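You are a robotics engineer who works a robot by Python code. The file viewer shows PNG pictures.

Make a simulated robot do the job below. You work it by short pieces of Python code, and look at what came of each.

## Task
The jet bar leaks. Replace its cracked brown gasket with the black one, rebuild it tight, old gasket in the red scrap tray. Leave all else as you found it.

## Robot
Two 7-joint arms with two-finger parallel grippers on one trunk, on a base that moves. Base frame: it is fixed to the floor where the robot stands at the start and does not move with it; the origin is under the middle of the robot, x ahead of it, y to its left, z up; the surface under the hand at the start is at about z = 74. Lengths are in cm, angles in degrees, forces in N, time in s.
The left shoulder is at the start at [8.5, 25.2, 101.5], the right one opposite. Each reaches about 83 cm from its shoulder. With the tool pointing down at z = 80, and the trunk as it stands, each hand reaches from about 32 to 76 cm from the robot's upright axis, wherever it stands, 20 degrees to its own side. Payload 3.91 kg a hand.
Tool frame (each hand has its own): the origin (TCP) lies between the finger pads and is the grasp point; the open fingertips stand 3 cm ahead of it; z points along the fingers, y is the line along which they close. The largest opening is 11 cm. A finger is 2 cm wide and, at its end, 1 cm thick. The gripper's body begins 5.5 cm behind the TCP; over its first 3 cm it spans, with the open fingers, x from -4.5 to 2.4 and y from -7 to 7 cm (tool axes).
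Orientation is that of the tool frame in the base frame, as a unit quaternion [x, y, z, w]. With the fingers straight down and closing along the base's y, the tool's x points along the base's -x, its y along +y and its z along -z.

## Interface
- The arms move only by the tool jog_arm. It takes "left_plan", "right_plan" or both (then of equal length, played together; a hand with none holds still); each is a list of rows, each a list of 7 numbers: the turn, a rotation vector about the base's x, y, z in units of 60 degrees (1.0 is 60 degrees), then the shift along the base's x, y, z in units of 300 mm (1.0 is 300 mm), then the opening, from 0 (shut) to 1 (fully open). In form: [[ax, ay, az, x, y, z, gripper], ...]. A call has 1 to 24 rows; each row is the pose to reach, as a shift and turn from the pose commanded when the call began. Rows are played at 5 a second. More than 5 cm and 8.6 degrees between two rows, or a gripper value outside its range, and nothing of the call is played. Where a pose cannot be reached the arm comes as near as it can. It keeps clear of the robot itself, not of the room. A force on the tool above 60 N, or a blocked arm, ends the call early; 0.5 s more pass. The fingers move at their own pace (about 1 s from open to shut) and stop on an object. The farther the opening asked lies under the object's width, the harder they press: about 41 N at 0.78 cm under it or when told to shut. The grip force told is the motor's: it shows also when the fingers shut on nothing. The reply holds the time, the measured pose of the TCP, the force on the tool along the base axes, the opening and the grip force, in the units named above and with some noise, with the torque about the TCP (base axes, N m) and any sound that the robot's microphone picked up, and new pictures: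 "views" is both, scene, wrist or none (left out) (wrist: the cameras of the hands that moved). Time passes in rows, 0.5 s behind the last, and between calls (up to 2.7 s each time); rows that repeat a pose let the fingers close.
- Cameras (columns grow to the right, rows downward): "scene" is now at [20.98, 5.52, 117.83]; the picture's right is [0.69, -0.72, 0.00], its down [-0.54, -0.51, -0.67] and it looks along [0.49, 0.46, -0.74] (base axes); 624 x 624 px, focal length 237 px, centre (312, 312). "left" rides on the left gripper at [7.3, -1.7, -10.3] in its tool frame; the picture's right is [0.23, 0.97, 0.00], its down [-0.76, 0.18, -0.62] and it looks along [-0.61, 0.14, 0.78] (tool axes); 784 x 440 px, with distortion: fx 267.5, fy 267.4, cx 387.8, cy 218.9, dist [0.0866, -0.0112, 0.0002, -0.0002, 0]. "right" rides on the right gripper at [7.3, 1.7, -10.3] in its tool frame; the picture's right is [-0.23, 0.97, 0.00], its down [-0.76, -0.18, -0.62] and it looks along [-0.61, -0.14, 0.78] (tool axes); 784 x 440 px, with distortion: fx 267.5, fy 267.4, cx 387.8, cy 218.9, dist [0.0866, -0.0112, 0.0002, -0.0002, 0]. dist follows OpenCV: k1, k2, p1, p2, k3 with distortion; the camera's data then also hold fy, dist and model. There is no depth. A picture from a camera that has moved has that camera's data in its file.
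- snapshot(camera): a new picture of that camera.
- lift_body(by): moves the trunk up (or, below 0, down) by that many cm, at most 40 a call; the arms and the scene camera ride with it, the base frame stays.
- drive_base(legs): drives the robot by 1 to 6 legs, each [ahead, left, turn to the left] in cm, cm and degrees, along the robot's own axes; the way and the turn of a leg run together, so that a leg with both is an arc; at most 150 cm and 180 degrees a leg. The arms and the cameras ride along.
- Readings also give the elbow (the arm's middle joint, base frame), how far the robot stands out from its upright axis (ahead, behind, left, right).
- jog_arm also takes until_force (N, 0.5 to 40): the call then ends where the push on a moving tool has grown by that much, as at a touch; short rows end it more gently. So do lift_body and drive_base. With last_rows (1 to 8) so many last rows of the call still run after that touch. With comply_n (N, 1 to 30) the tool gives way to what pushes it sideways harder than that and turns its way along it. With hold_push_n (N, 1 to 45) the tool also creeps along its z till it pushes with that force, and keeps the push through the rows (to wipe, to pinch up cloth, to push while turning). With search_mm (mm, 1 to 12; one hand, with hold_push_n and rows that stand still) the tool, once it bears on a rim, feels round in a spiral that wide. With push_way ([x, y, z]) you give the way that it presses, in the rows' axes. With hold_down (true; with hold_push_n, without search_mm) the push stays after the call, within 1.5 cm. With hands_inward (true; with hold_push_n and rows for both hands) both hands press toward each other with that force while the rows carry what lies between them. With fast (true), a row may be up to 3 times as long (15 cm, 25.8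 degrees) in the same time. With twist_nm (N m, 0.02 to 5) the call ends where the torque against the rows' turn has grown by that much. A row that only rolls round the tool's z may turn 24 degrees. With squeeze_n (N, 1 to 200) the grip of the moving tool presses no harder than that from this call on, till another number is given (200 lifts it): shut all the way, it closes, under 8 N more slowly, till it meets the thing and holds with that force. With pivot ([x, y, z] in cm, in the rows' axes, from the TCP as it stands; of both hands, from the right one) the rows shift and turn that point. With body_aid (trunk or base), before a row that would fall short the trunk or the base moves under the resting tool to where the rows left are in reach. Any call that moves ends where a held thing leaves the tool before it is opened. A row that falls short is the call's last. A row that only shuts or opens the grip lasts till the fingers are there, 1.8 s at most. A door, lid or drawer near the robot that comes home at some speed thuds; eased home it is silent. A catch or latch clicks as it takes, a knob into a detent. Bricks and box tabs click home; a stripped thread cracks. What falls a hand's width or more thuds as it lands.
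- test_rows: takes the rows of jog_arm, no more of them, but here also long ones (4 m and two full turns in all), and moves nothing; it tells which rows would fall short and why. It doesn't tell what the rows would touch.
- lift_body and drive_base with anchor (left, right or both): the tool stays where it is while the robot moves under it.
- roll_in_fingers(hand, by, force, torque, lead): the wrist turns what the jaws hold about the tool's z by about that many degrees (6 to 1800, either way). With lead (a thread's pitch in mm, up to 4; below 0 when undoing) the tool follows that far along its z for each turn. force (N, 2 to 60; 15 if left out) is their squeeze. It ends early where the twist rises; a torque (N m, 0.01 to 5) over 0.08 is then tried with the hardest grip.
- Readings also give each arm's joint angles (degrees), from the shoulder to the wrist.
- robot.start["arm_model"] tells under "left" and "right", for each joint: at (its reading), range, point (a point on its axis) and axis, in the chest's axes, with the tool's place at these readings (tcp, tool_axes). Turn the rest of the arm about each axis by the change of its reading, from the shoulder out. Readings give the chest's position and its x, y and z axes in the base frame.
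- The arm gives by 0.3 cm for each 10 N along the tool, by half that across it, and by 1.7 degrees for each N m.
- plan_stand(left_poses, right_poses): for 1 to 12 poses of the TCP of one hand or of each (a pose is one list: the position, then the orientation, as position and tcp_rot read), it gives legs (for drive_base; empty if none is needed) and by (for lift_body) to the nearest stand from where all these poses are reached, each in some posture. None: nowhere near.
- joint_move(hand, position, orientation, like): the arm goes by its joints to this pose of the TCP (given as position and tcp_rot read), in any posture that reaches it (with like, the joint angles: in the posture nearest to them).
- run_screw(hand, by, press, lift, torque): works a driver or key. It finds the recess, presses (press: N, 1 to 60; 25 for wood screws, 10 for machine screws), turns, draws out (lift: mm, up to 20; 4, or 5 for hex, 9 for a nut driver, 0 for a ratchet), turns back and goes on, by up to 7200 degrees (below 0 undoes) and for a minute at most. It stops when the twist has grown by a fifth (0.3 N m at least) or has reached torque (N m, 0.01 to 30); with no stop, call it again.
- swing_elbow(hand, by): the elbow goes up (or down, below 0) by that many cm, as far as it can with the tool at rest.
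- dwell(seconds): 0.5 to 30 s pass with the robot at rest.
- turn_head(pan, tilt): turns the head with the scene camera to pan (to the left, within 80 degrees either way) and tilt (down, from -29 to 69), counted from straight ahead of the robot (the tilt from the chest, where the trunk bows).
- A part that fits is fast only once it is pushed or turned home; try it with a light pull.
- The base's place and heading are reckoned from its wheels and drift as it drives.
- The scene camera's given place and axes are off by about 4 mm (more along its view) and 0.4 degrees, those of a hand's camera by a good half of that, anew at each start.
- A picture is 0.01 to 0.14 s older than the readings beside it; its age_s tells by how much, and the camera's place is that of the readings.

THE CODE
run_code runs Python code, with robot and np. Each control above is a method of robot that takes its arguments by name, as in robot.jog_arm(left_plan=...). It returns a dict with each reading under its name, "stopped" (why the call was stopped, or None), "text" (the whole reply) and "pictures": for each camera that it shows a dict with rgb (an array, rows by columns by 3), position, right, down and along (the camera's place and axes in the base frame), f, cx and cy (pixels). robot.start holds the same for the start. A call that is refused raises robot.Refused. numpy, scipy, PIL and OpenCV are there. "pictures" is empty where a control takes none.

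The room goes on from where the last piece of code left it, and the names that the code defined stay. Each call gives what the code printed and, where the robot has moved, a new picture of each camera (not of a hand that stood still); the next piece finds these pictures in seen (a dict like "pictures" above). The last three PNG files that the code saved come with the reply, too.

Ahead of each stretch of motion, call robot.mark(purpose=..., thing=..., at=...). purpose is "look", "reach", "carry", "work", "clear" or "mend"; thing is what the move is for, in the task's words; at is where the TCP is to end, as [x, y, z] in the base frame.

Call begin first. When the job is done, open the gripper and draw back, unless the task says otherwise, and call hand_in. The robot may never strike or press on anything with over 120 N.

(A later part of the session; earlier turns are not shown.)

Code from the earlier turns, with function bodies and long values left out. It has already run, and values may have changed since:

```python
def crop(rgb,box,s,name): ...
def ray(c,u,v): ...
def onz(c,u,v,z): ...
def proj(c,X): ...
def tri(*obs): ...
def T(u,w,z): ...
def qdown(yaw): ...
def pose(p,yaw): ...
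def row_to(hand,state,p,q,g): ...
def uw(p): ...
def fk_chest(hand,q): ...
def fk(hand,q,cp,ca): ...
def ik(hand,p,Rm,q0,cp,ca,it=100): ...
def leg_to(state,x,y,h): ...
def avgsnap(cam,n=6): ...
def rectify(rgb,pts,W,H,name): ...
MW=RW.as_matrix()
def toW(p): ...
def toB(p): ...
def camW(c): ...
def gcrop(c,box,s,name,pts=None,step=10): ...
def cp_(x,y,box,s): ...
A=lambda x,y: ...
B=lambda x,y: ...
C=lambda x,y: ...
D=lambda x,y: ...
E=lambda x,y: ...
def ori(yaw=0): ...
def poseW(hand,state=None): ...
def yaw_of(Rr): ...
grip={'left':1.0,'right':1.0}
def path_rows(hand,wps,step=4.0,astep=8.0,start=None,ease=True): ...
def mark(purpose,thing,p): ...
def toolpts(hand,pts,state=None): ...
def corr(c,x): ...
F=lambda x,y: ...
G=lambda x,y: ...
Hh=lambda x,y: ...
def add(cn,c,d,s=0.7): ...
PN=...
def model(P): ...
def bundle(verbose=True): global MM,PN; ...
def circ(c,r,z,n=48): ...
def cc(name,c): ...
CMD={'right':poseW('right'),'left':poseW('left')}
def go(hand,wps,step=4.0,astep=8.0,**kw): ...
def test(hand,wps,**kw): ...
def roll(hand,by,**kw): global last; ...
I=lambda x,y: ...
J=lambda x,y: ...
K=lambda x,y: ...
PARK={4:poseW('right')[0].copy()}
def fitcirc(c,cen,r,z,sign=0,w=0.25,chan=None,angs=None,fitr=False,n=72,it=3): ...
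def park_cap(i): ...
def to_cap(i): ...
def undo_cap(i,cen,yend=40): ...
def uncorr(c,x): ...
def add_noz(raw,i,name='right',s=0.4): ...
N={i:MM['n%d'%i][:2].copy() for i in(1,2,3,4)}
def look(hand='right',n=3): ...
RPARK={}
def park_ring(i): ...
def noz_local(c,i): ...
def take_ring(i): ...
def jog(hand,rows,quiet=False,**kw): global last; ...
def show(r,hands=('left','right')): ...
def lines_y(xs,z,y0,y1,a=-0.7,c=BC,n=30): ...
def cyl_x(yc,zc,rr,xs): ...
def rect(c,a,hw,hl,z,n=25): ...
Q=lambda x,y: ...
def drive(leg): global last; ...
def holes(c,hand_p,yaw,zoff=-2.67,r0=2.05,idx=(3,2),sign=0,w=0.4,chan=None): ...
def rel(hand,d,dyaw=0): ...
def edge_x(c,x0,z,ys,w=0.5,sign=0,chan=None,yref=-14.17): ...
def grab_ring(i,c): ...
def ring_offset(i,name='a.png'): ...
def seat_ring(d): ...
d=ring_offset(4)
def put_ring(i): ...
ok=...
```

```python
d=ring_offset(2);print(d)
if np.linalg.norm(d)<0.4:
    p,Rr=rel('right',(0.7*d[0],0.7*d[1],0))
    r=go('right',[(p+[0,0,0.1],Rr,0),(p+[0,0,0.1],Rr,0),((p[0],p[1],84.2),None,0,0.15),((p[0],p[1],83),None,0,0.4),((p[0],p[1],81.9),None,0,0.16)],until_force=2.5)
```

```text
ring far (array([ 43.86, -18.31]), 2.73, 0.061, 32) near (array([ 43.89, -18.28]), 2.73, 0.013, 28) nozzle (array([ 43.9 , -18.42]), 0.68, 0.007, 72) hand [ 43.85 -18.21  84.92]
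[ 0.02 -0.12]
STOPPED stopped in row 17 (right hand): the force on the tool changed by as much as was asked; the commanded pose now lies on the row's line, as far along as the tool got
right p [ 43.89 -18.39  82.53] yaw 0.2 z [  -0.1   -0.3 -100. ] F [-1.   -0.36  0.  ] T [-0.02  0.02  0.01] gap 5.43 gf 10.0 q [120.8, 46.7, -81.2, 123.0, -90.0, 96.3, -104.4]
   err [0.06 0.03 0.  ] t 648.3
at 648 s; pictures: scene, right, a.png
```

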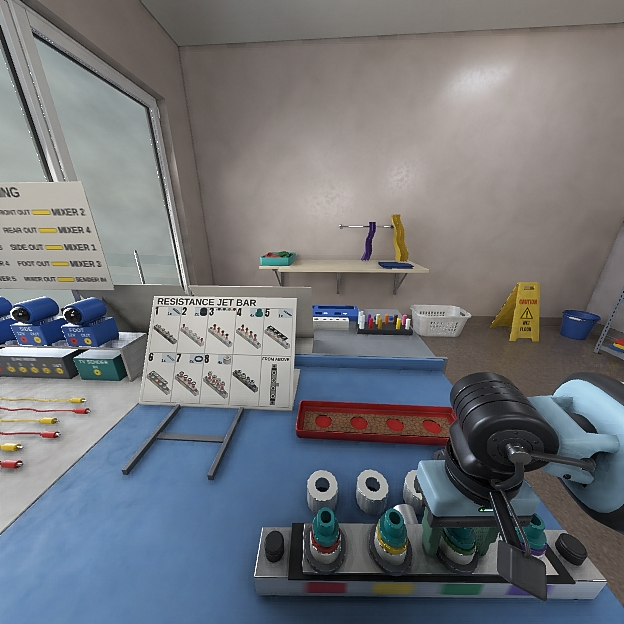

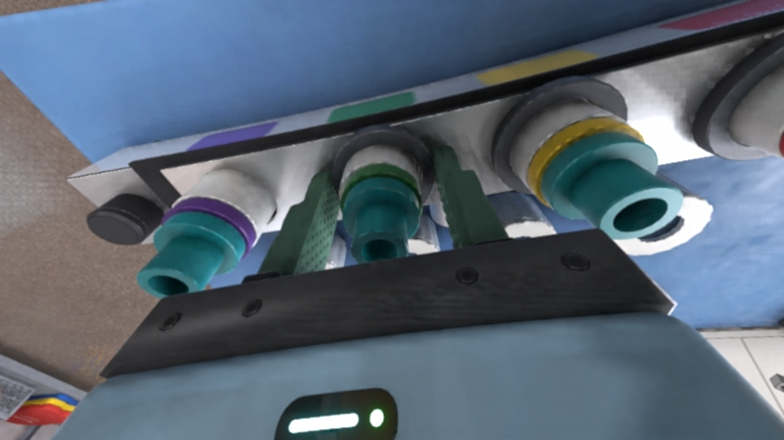

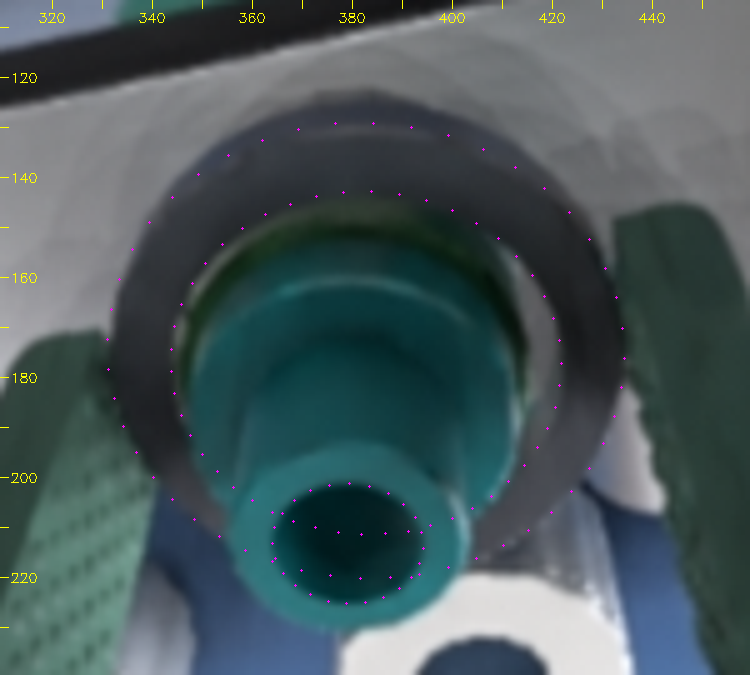

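```python
def seat_ring(d):
    p,Rr=rel('right',(0.5*d[0],0.5*d[1],0))
    r=go('right',[((p[0],p[1],86.2),Rr,0,0.3),((p[0],p[1],84.2),None,0,0.2),((p[0],p[1],83),None,0,0.4),((p[0],p[1],81.9),None,0,0.16)],until_force=2.5)
    return r
ok=put_ring(1);print(ok)
```

```text
ring (array([ 59.38, -27.18]), 2.053, 0.01, 68) hand [ 59.41 -27.09  78.11]
STOPPED stopped in row 9 (right hand): the force on the tool changed by as much as was asked; the commanded pose now lies on the row's line, as far along as the tool got
right p [ 59.47 -27.16  77.03] yaw 0.2 z [  -0.1   -0.3 -100. ] F [-0.31 -0.52 -0.4 ] T [-0.    0.02  0.  ] gap 6.63 gf 0.1 q [115.8, 42.9, -81.5, 85.8, -97.4, 91.2, -138.2]
   err [ 0.02  0.06 -0.  ] t 654.1
right p [ 59.47 -27.21  77.03] yaw 0.2 z [  -0.1   -0.3 -100. ] F [-0.72  0.07  0.3 ] T [-0.02 -0.02  0.  ] gap 5.41 gf 10.6 q [115.8, 43.0, -81.5, 85.8, -97.4, 91.2, -138.3]
  > right_mean force: [-0.08, 0.09, 0.35]
   err [ 0.02  0.01 -0.03] t 655.8
right p [ 43.67 -27.12  86.74] yaw 0.2 z [  -0.1   -0.3 -100. ] F [0.  0.  0.3] T [-0.01  0.05  0.05] gap 5.41 gf 10.7 q [121.2, 60.5, -73.9, 123.8, -85.1, 101.4, -117.1]
   err [-0.02 -0.07 -0.06] t 658.8
ring far (array([ 43.58, -27.13]), 2.73, 0.013, 40) near (array([ 43.6 , -27.14]), 2.73, 0.011, 28) nozzle (array([ 43.76, -27.18]), 0.68, 0.0, 72) hand [ 43.67 -27.12  86.74]
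d [ 0.17 -0.05]
STOPPED stopped in row 22 (right hand): the force on the tool changed by as much as was asked; the commanded pose now lies on the row's line, as far along as the tool got
right p [ 43.76 -27.02  82.45] yaw 0.2 z [  -0.2   -0.1 -100. ] F [-0.68 -0.91  0.6 ] T [ 0.02 -0.01  0.01] gap 5.41 gf 10.4 q [116.0, 61.0, -76.0, 124.3, -90.8, 97.2, -117.7]
   err [-0.02  0.06  0.  ] t 663.6
True
at 664 s; pictures: scene, right, ring1.png
```

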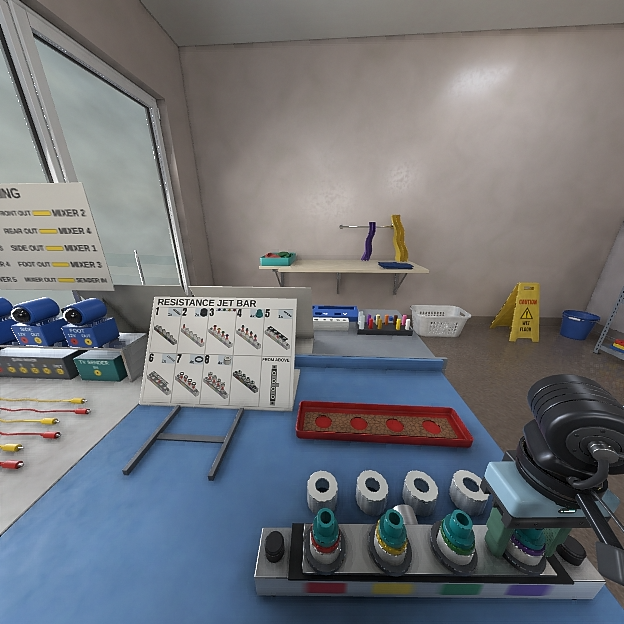

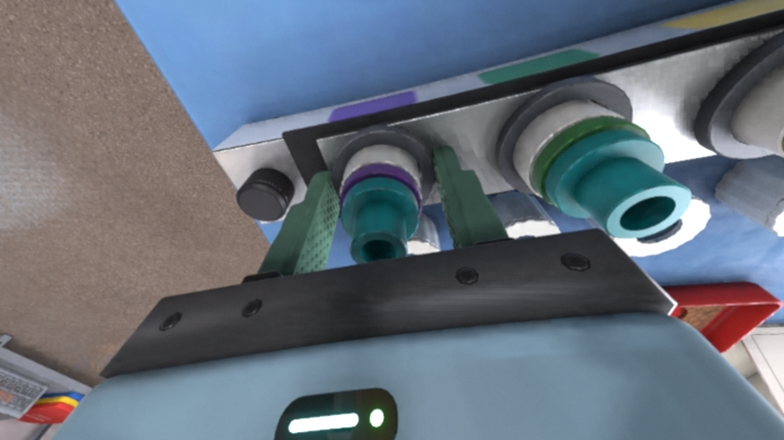

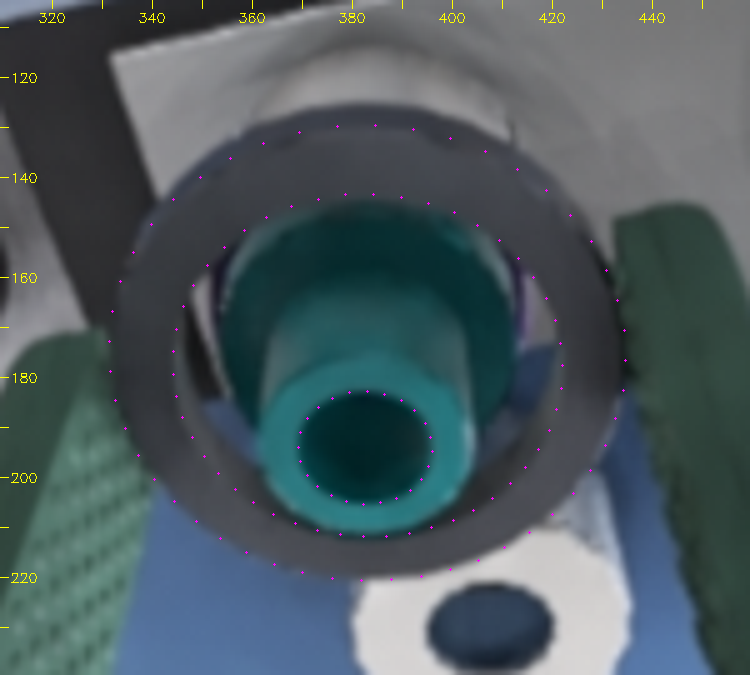

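```python
def to_parked_cap(i,yaw0=0):
    p=CMD['right'][0].copy();q=PARK[i][:2];y0=p[1];y=q[1];g=6.6
    mark("reach","cap nut of the jet bar",(*q,77.6))
    pre=[(p,None,6.0),(p,None,g)] if grip['right']<0.3 else []
    f=lambda t:ori(yaw0*(1-t))
    r=go('right',pre+[(p+[0,0,1.5],None,g),((p[0],p[1],87.5),f(0.1),g),((45.5,y0*.88+y*.12,90),f(.35),g),((50.5,y0*.35+y*.65,89.3),f(.7),g),((*q,85.5),f(.95),6.8),((*q,80.0),ori(0),6.8,2)],quiet=True)
    raw,c=look(n=3)
    a=fitcirc(c,q,2.53,78.05,-1,w=0.4,angs=np.r_[-80:81:4]);b=fitcirc(c,a[0],1.17,78.05,1,w=0.25,fitr=True,angs=np.r_[110:251:4,-70:71:4])
    b=fitcirc(c,a[0],1.17,78.05,1,w=0.2,angs=np.r_[110:251:4])
    print('cap outer',a,'hole near',b,'hand',poseW('right')[0])
    gcrop(c,(300,100,470,250),5,'a.png',np.vstack([circ(a[0],2.53,78.05),circ(a[0],1.17,78.05),circ(a[0],2.53,74)]))
    return (a[0]+b[0])/2
cen=to_parked_cap(2)
s40=cc('scene',camW(avgsnap('scene',4)));gcrop(s40,(240,490,624,615),4,'b.png')
```

```text
cap outer (array([ 52.95, -18.43]), 2.53, 0.022, 41) hole near (array([ 52.95, -18.44]), 1.17, 0.011, 36) hand [ 52.94 -18.55  79.95]
at 667 s; pictures: scene, right, a.png, b.png
```

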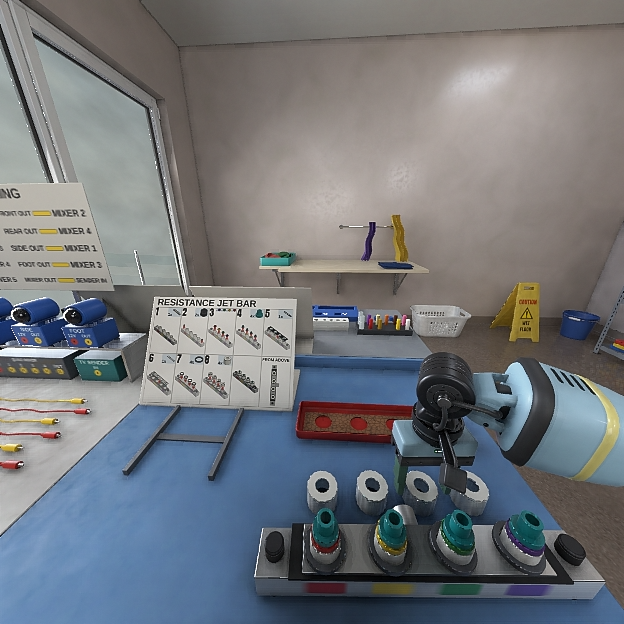

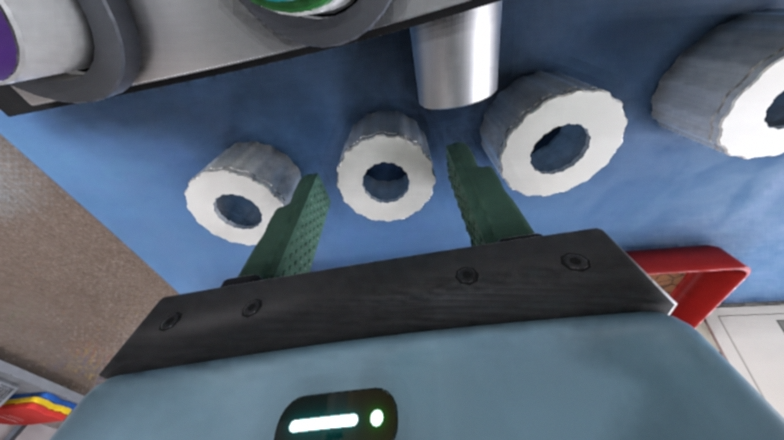

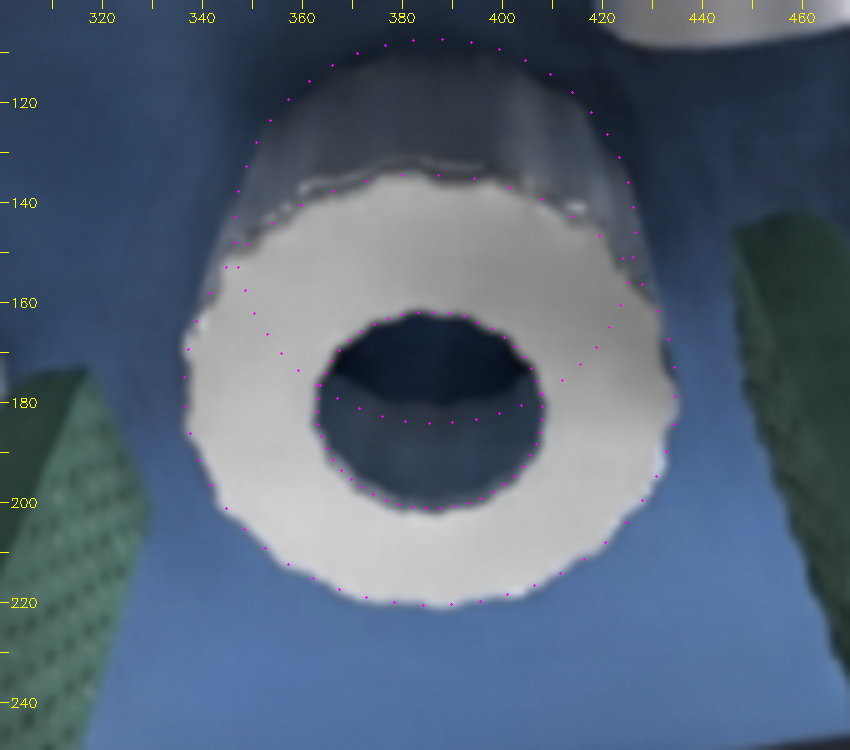

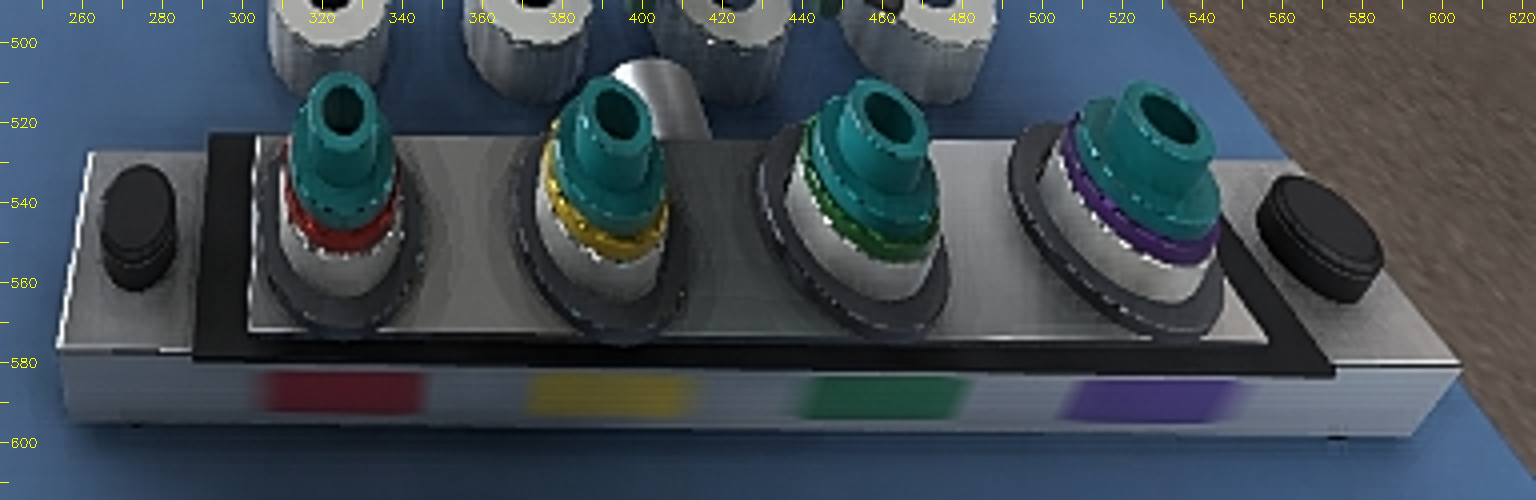

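```python
SEAT={4:np.array([44.0,-1.3]),3:np.array([43.9,-9.95]),2:np.array([43.83,-18.45]),1:np.array([43.73,-27.07])}
def carry_cap(i,cen,yaw=30):
    pm=poseW('right')[0];p=CMD['right'][0].copy();p[:2]+=0.7*(cen-pm[:2]);p[2]=77.6
    r=go('right',[(p,None,6.0,0.8),(p,None,5.5),(p,None,0),(p,None,0),(p,None,0)],squeeze_n=25)
    if not 4.85<r['right_finger_gap']<5.2: print('CHECK');return None
    y=SEAT[i][1];mark("carry","cap nut of the jet bar",(*SEAT[i],84.6))
    r=go('right',[(p+[0,0,1],None,0),(p+[0,0,5],None,0),((52.6,y,86.5),ori(yaw*.2),0),((51,y,90.2),ori(yaw*.45),0),((47.5,y,91.3),ori(yaw*.7),0),((44.5,y,91),ori(yaw*.95),0),((*SEAT[i],90),ori(yaw),0,1),((*SEAT[i],87.6),None,0,0.8)],quiet=True)
    r=go('right',[((*SEAT[i],86.3),None,0,0.3)],until_force=3)
    return r
def cap_view(i,name='a.png'):
    raw,c=look(n=4);pm,Rm=poseW('right');yw=yaw_of(Rm);z=pm[2]+0.45
    b=fitcirc(c,pm[:2],1.17,z,1,w=0.35,angs=yw+np.r_[100:261:4]);b=fitcirc(c,b[0],1.17,z,1,w=0.15,angs=yw+np.r_[100:261:4])
    ri=fitcirc(c,SEAT[i],2.73,79.4,0,w=0.35,angs=yw+np.r_[140:221:4])
    print('cap hole',b,'ring near edge',ri,'hand',pm)
    gcrop(c,(310,90,460,260),6,name,np.vstack([circ(b[0],2.53,z),circ(b[0],1.17,z),circ(b[0],0.68,PN['zn'],24),circ(b[0],1.04,PN['zn'],24),circ(b[0],2.73,79.4),circ(b[0],2.73,80.0)]))
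    return c,b[0]
r=carry_cap(2,cen)
if r is not None: c,hc=cap_view(2)
```

```text
right p [ 53.05 -18.37  77.48] yaw 0.2 z [  -0.2   -0.4 -100. ] F [-0.54  0.54 -0.4 ] T [-0.01 -0.01 -0.02] gap 5.01 gf 24.0 q [116.1, 39.5, -83.5, 101.7, -97.2, 92.1, -118.7]
  > right_mean force: [-0.09, -0.19, 0.29]
   err [-0.    0.05 -0.12] t 669.4
right p [ 43.9  -18.4   86.19] yaw 30.0 z [  -0.1   -0.2 -100. ] F [-0.22 -0.02 -0.3 ] T [0.04 0.03 0.01] gap 5.01 gf 23.9 q [127.1, 46.6, -81.5, 122.3, -84.2, 97.6, -134.0]
   err [ 0.07  0.05 -0.11] t 673.5
cap hole (array([ 43.89, -18.44]), 1.17, 0.015, 41) ring near edge (array([ 43.92, -18.37]), 2.73, 0.017, 19) hand [ 43.9  -18.4   86.19]
at 674 s; pictures: scene, right, a.png
```

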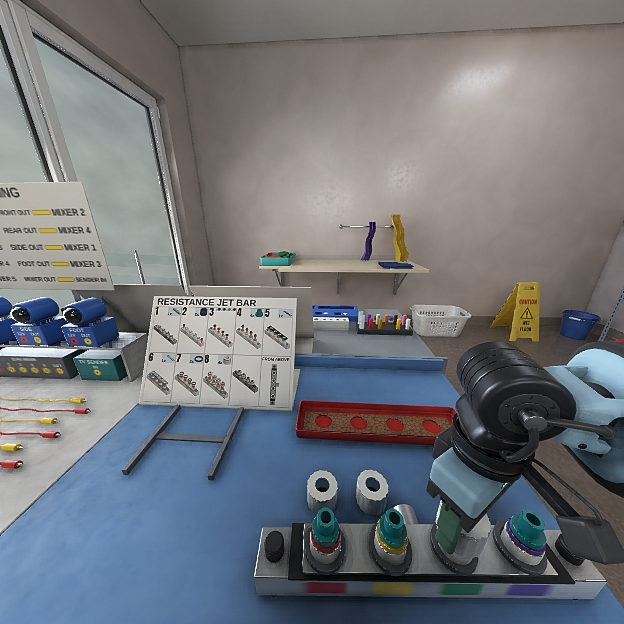

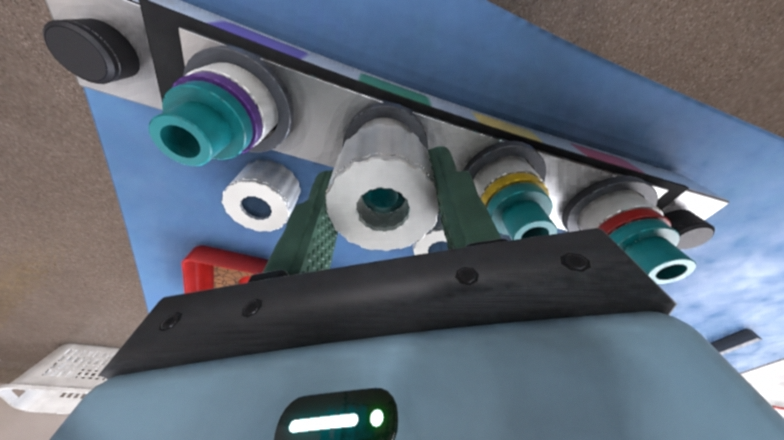

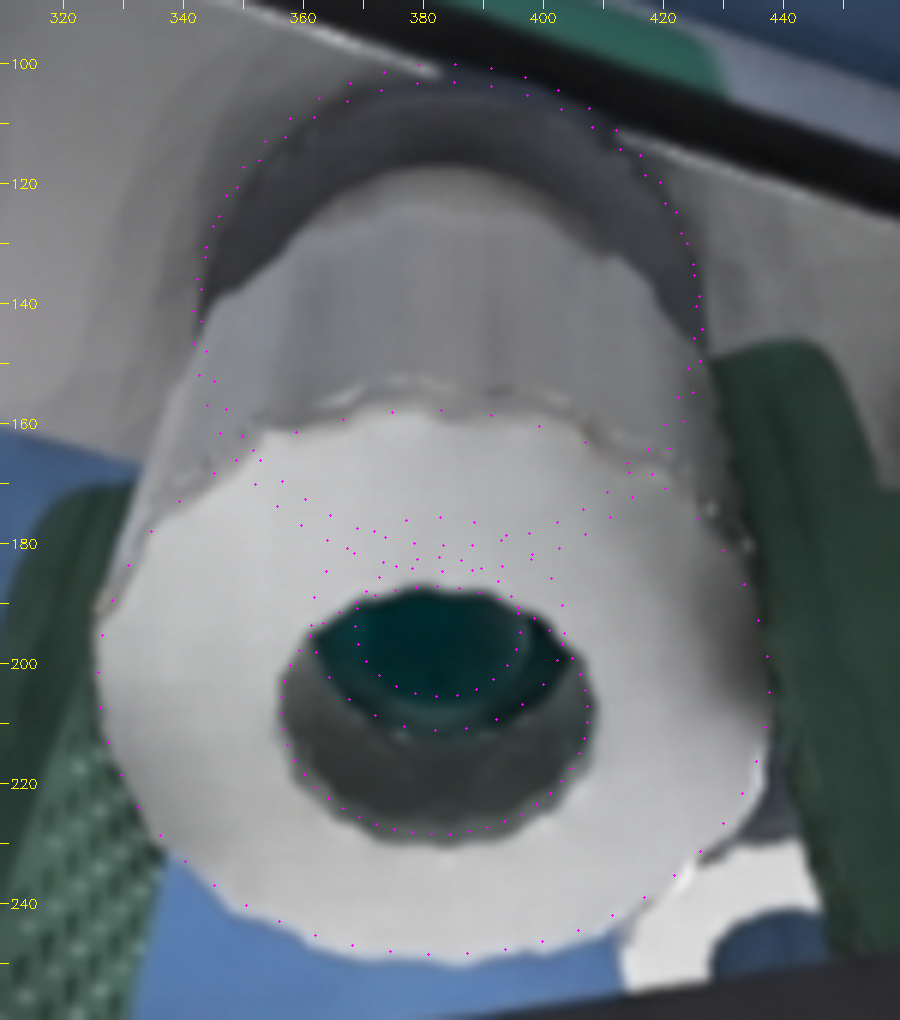

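```python
p,Rr=CMD['right']
r=go('right',[((p[0],p[1],84.0),None,0,0.15)],until_force=3)
c,hc=cap_view(2)
```

```text
STOPPED stopped in row 14 (right hand): the force on the tool changed by as much as was asked; the commanded pose now lies on the row's line, as far along as the tool got
right p [ 43.83 -18.39  84.54] yaw 30.0 z [  -0.1   -0.4 -100. ] F [-0.62  0.89  1.1 ] T [-0.04  0.01 -0.04] gap 5.01 gf 24.4 q [125.2, 46.9, -82.4, 122.9, -86.5, 96.4, -134.0]
   err [-0.    0.06  0.  ] t 676.8
cap hole (array([ 43.68, -18.45]), 1.17, 0.015, 41) ring near edge (array([ 43.85, -18.31]), 2.73, 0.032, 18) hand [ 43.83 -18.39  84.54]
at 677 s; pictures: scene, right, a.png
```

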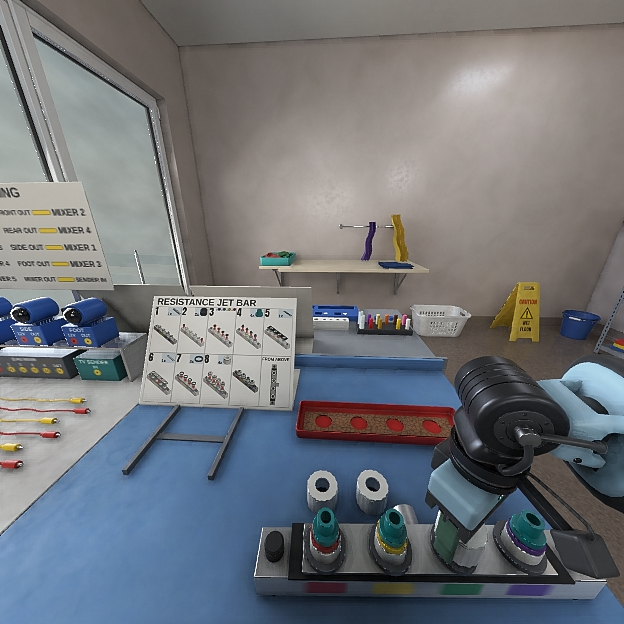

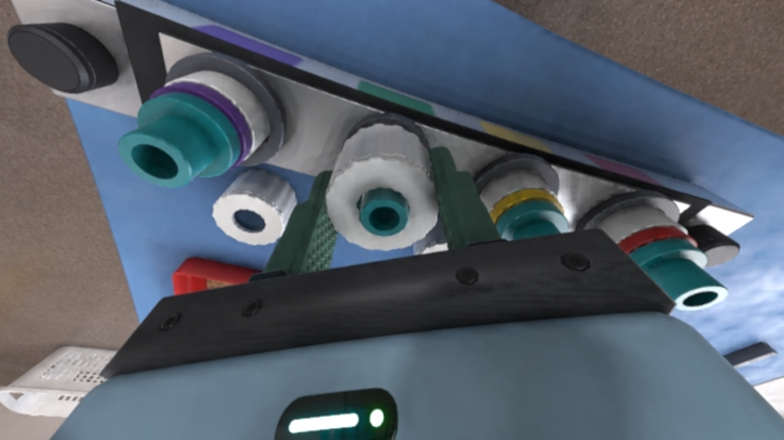

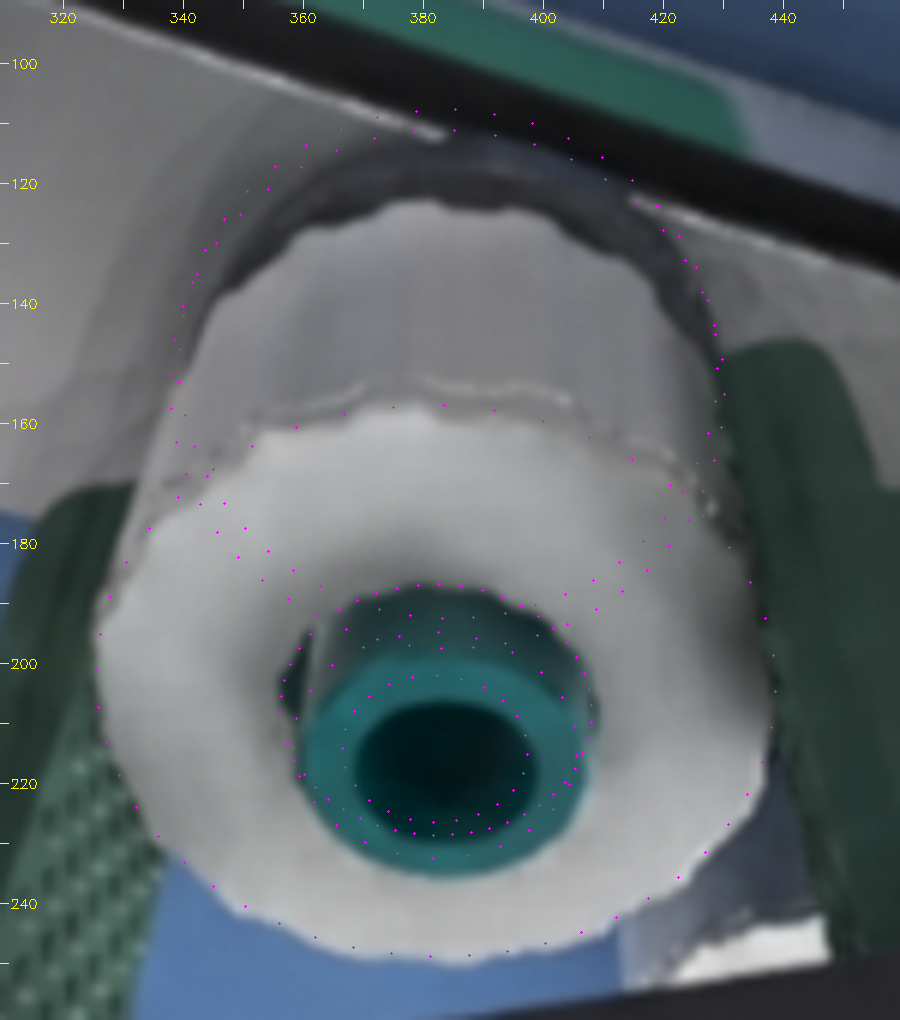

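```python
p,Rr=CMD['right'];p=p+[0.03,0.03,0]
mark("work","cap nut of the jet bar",(p[0],p[1],83.5))
r=go('right',[(p+[0,0,-0.12],ori(20),0),(p+[0,0,-0.12-110/1200],ori(-90),0)],astep=10,twist_nm=0.25)
if not r['stopped'] and np.linalg.norm(r['right_contact_force'])<9:
    r=go('right',[(p+[0,0,-0.12-230/1200],ori(-210),0)],astep=12,twist_nm=0.25)
c,hc=cap_view(2)
```

```text
right p [ 43.8  -18.64  84.42] yaw -90.0 z [  -0.6   -0.1 -100. ] F [-2.32 -5.32  2.5 ] T [-0.03 -0.02  0.04] gap 5.01 gf 24.3 q [125.4, 47.1, -83.2, 122.7, -86.4, 95.8, -14.4]
   err [-0.06 -0.22  0.09] t 679.6
right p [ 43.68 -18.6   84.31] yaw 150.3 z [  -0.1    0.2 -100. ] F [-5.87 -4.77  2.1 ] T [ 0.15 -0.14 -0.01] gap 5.01 gf 24.4 q [128.3, 47.3, -86.2, 123.1, -85.4, 93.7, 105.4]
   err [-0.18 -0.18  0.08] t 681.9
cap hole (array([ 43.86, -18.51]), 1.17, 0.016, 40) ring near edge (array([ 43.89, -18.43]), 2.73, 0.053, 20) hand [ 43.68 -18.6   84.31]
at 682 s; pictures: scene, right, a.png
```

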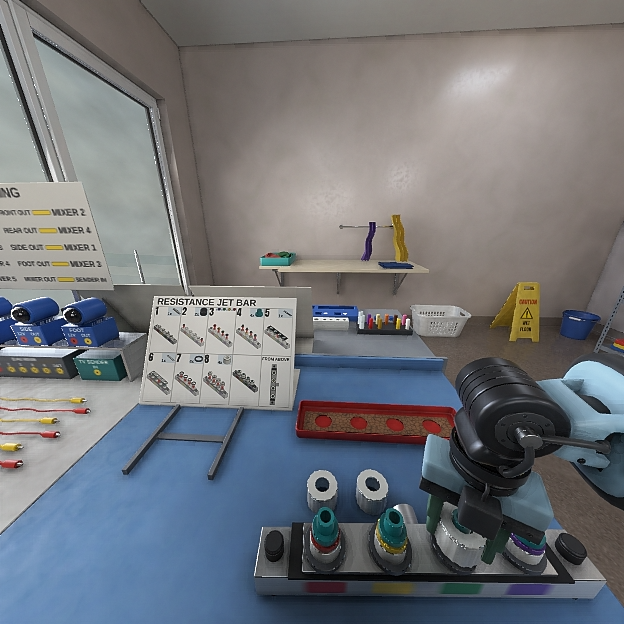

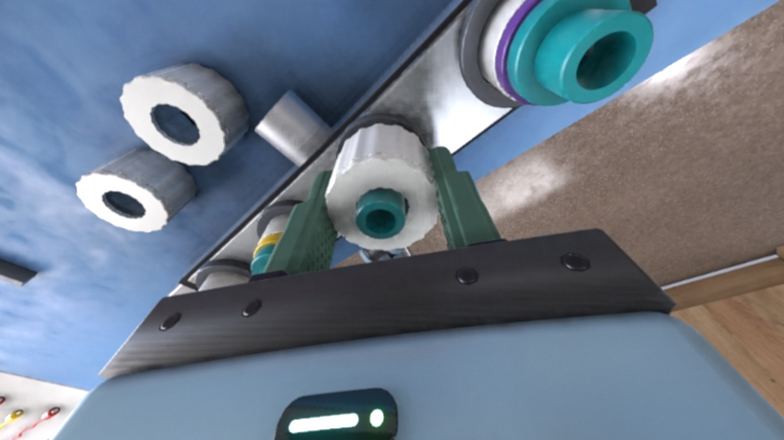

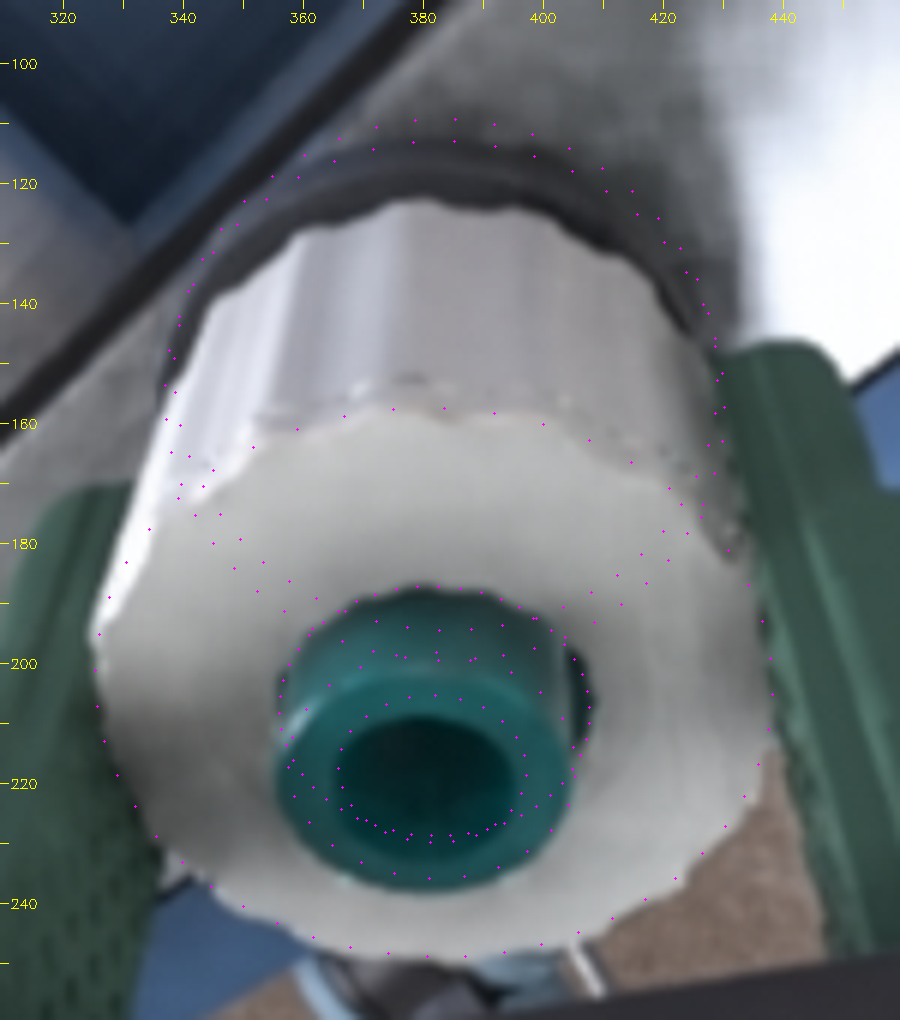

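```python
YAW={'right':-210.0}
def zrows(dyaw,n,dp,g):
    dp=MW@np.array(dp,float)/30
    return [[0,0,float(dyaw*i/n/60)]+[float(x) for x in dp*i/n]+[g] for i in range(1,n+1)]
def regrip(to_yaw,dp=(0,0,0),sq=15):
    dy=to_yaw-YAW['right'];n=int(np.ceil(abs(dy)/22));g=6.1/11
    mid=zrows(dy,n,dp,g)
    r=jog('right',[[0]*6+[g]]+mid+[mid[-1],mid[-1][:6]+[0]],quiet=True,squeeze_n=sq);YAW['right']=to_yaw;return r
def turn(dy,step=12,twist=0.2,quiet=False):
    y0=yaw_of(CMD['right'][1]);pc=CMD['right'][0].copy()
    r=jog('right',zrows(dy,int(np.ceil(abs(dy)/step)),(0,0,dy/1200),0),twist_nm=twist,quiet=quiet)
    if r['stopped']:
        d=(yaw_of(poseW('right')[1])-y0-5)%360+5-360 if dy<0 else (yaw_of(poseW('right')[1])-y0+5)%360-5
        YAW['right']+=d;return r,d
    YAW['right']+=dy;return r,dy
done=240
r=regrip(30,(-0.1,-0.1,0.05))
for k in range(3):
    r,d=turn(-240);done-=d;print('done',done)
    if r['stopped'] or np.linalg.norm(r['right_contact_force'])>10: break
    if k<2: regrip(30)
```

```text
right p [ 43.69 -18.46  83.97] yaw 150.0 z [   0.    0. -100.] F [-2.69  0.53  0.6 ] T [-0.01  0.02  0.04] gap 5.03 gf 11.7 q [127.2, 47.3, -85.2, 123.2, -86.1, 94.3, 105.8]
   err [-0.07  0.06 -0.11] t 690.9
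done 480
right p [ 43.83 -18.54  83.68] yaw 150.0 z [   0.    0. -100.] F [ 0.46 -2.65  0.4 ] T [-0.05 -0.02  0.  ] gap 5.03 gf 12.3 q [126.7, 47.3, -85.1, 123.2, -86.5, 94.3, 105.7]
   err [ 0.07 -0.02 -0.2 ] t 699.5
done 720
right p [ 43.76 -18.51  83.82] yaw 150.0 z [  -0.1    0.2 -100. ] F [-2.54 -0.18  2.4 ] T [ 0.07 -0.02  0.05] gap 5.03 gf 12.6 q [126.9, 47.3, -85.7, 123.2, -86.5, 93.9, 105.8]
   err [-0.    0.01  0.14] t 708.1
done 960
at 708 s; pictures: scene, right
```

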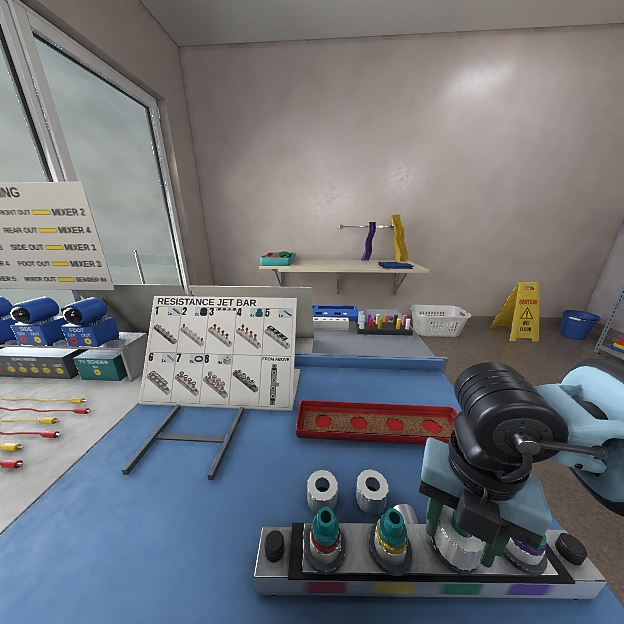

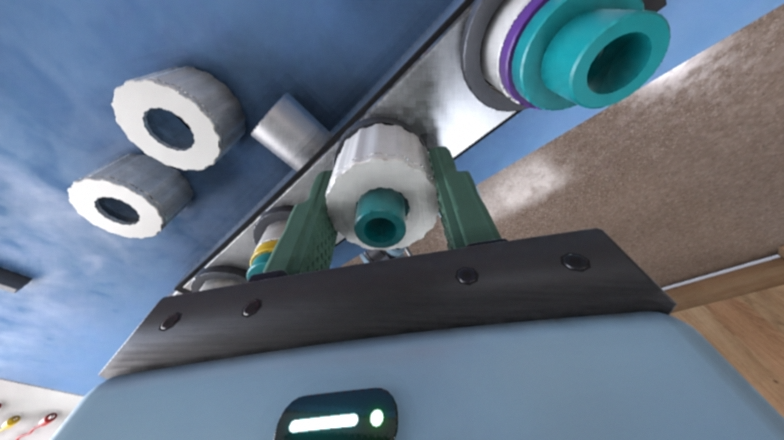

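```python
regrip(30)
r,d=turn(-168,step=12);done-=d;print('done',done)
if not r['stopped']:
    r,d=turn(-80,step=5);done-=d;print('done',done)
c,hc=cap_view(2)
```

```text
STOPPED stopped in row 12 (right hand): the torque grew by the amount asked; the commanded pose is now the measured one
right p [ 43.75 -18.57  83.65] yaw -96.0 z [   0.1    0.4 -100. ] F [-0.81  2.58 -0.1 ] T [-0.   -0.31 -0.32] gap 5.02 gf 13.1 q [125.0, 47.4, -83.3, 123.4, -87.2, 95.1, -8.2]
   err [0. 0. 0.] t 715.1
done 1085.9715765819842
cap hole (array([ 43.79, -18.4 ]), 1.17, 0.015, 41) ring near edge (array([ 43.55, -18.92]), 2.73, 0.02, 21) hand [ 43.75 -18.57  83.65]
at 715 s; pictures: scene, right, a.png
```

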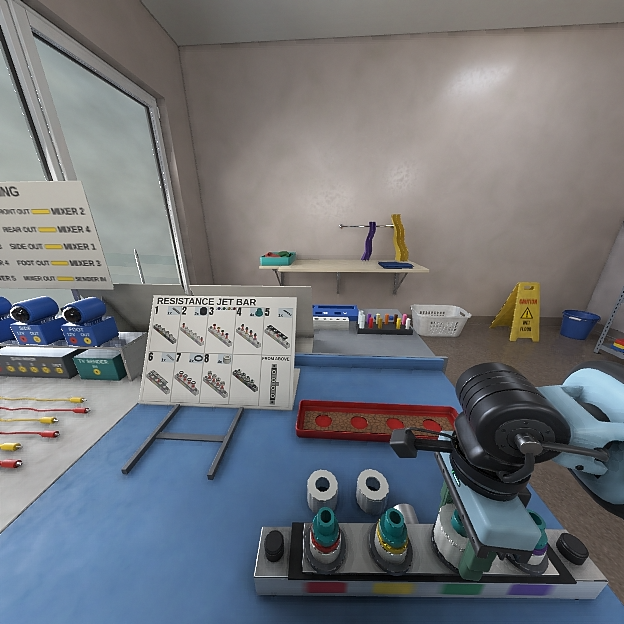

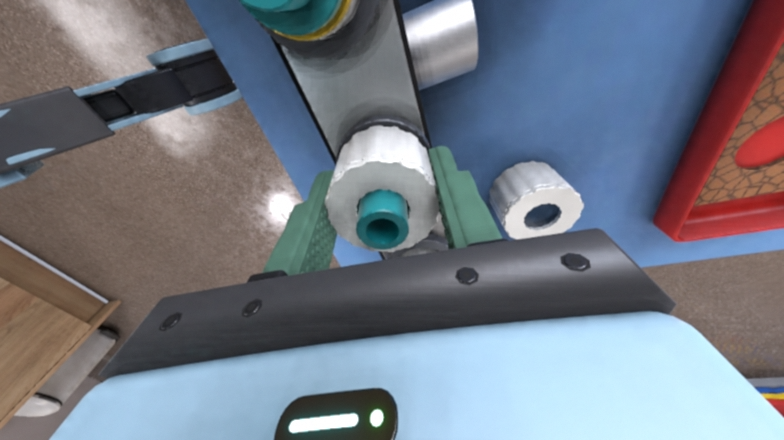

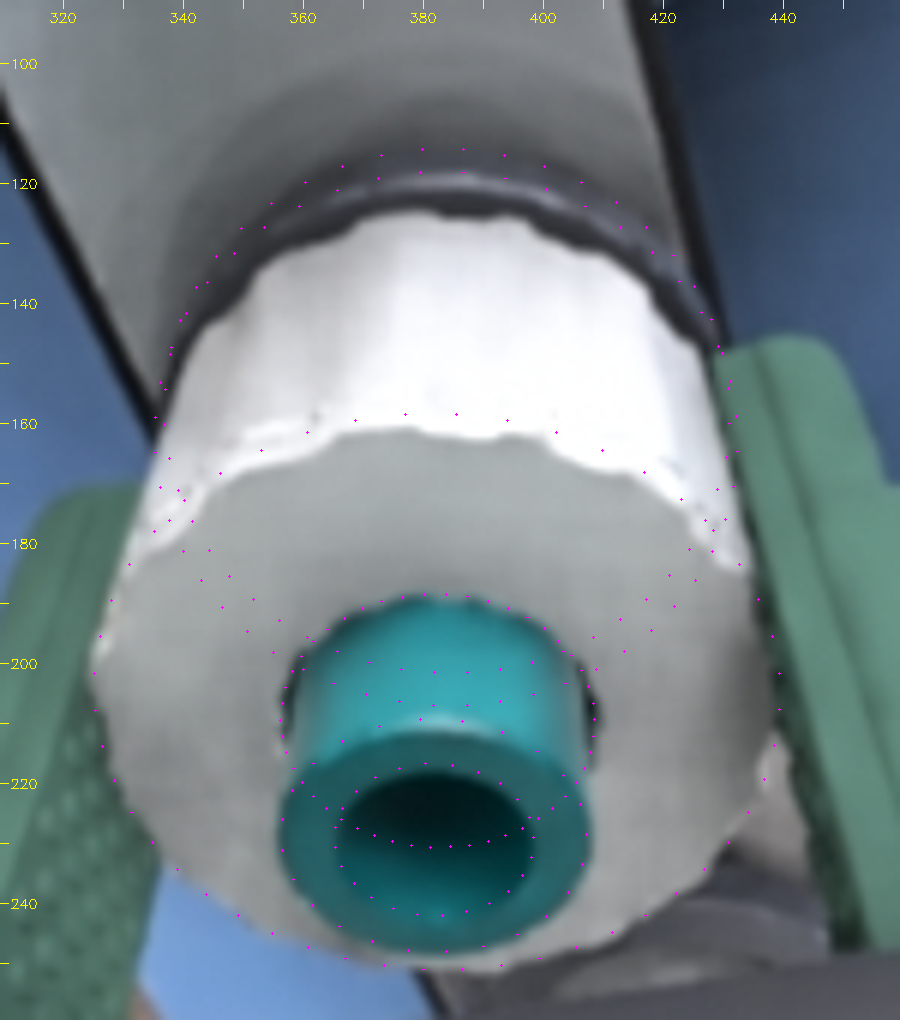

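```python
def tighten(target=0.5,first=-2.0,maxn=10):
    tot=0;step=first
    for k in range(maxn):
        r=jog('right',zrows(step,2,(0,0,0),0),quiet=True,squeeze_n=200);YAW['right']+=step;tot+=step
        T=r['right_torque'][2];print('cmd %.1f yaw %.1f Tz %.2f F'%(tot,yaw_of(poseW('right')[1]),T),r['right_contact_force'],r['right_grip_force'],r['right_finger_gap'])
        if T>=target or r['stopped']: break
        step=-2.0 if T<0.25 else -1.0
    return r
r=tighten()
```

```text
cmd -2.0 yaw -96.2 Tz 0.42 F [0.0, -1.2, 0.1] 38.8 4.98
cmd -3.0 yaw -97.0 Tz 0.70 F [1.9, 0.0, 0.4] 38.9 4.98
at 716 s; pictures: scene
```

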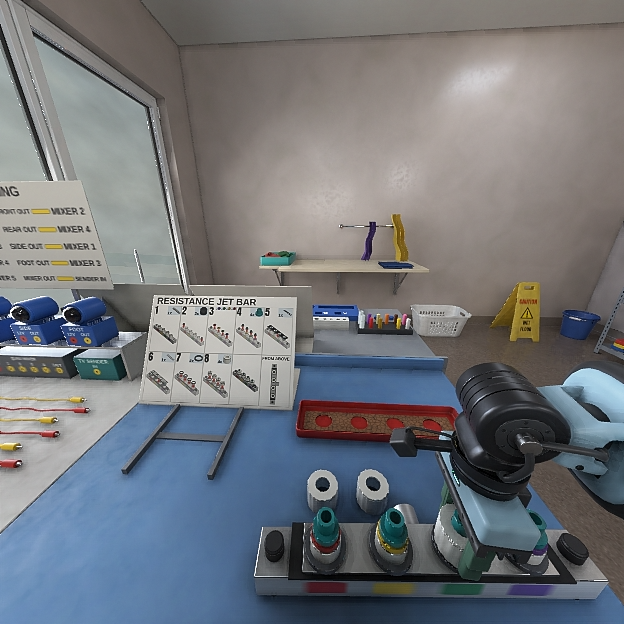

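```python
cen=to_parked_cap(3,yaw0=YAW['right'])
if np.linalg.norm(cen-poseW('right')[0][:2])<0.5:
    r=carry_cap(3,cen,yaw=40)
    if r is not None:
        c,hc=cap_view(3,'b.png');print(robot.test_rows(right_plan=zrows(-280,24,(0,0,-2),0))['text'])
```

```text
cap outer (array([ 52.96, -10.05]), 2.53, 0.023, 41) hole near (array([ 52.93, -10.06]), 1.17, 0.01, 36) hand [ 53.29 -10.25  79.93]
right p [53.04 -9.93 77.51] yaw 0.7 z [  -0.2   -0.1 -100. ] F [0.02 0.32 0.  ] T [-0.02 -0.   -0.01] gap 5.0 gf 23.9 q [119.3, 27.2, -86.5, 97.2, -95.8, 91.2, -111.2]
  > right_mean force: [0.23, 0.37, 0.09]
   err [ 0.07 -0.01 -0.09] t 724.4
right p [43.9  -9.86 86.27] yaw 40.9 z [   0.3   -0.2 -100. ] F [ 0.58 -0.44 -0.4 ] T [0.   0.03 0.01] gap 5.0 gf 24.3 q [128.5, 31.6, -82.0, 117.0, -84.1, 97.4, -135.1]
   err [ 0.    0.09 -0.03] t 729.1
cap hole (array([43.88, -9.86]), 1.17, 0.014, 41) ring near edge (array([43.53, -9.81]), 2.73, 0.028, 19) hand [43.9  -9.86 86.27]
every row is in reach
at 729 s; pictures: scene, right, a.png, b.png
```

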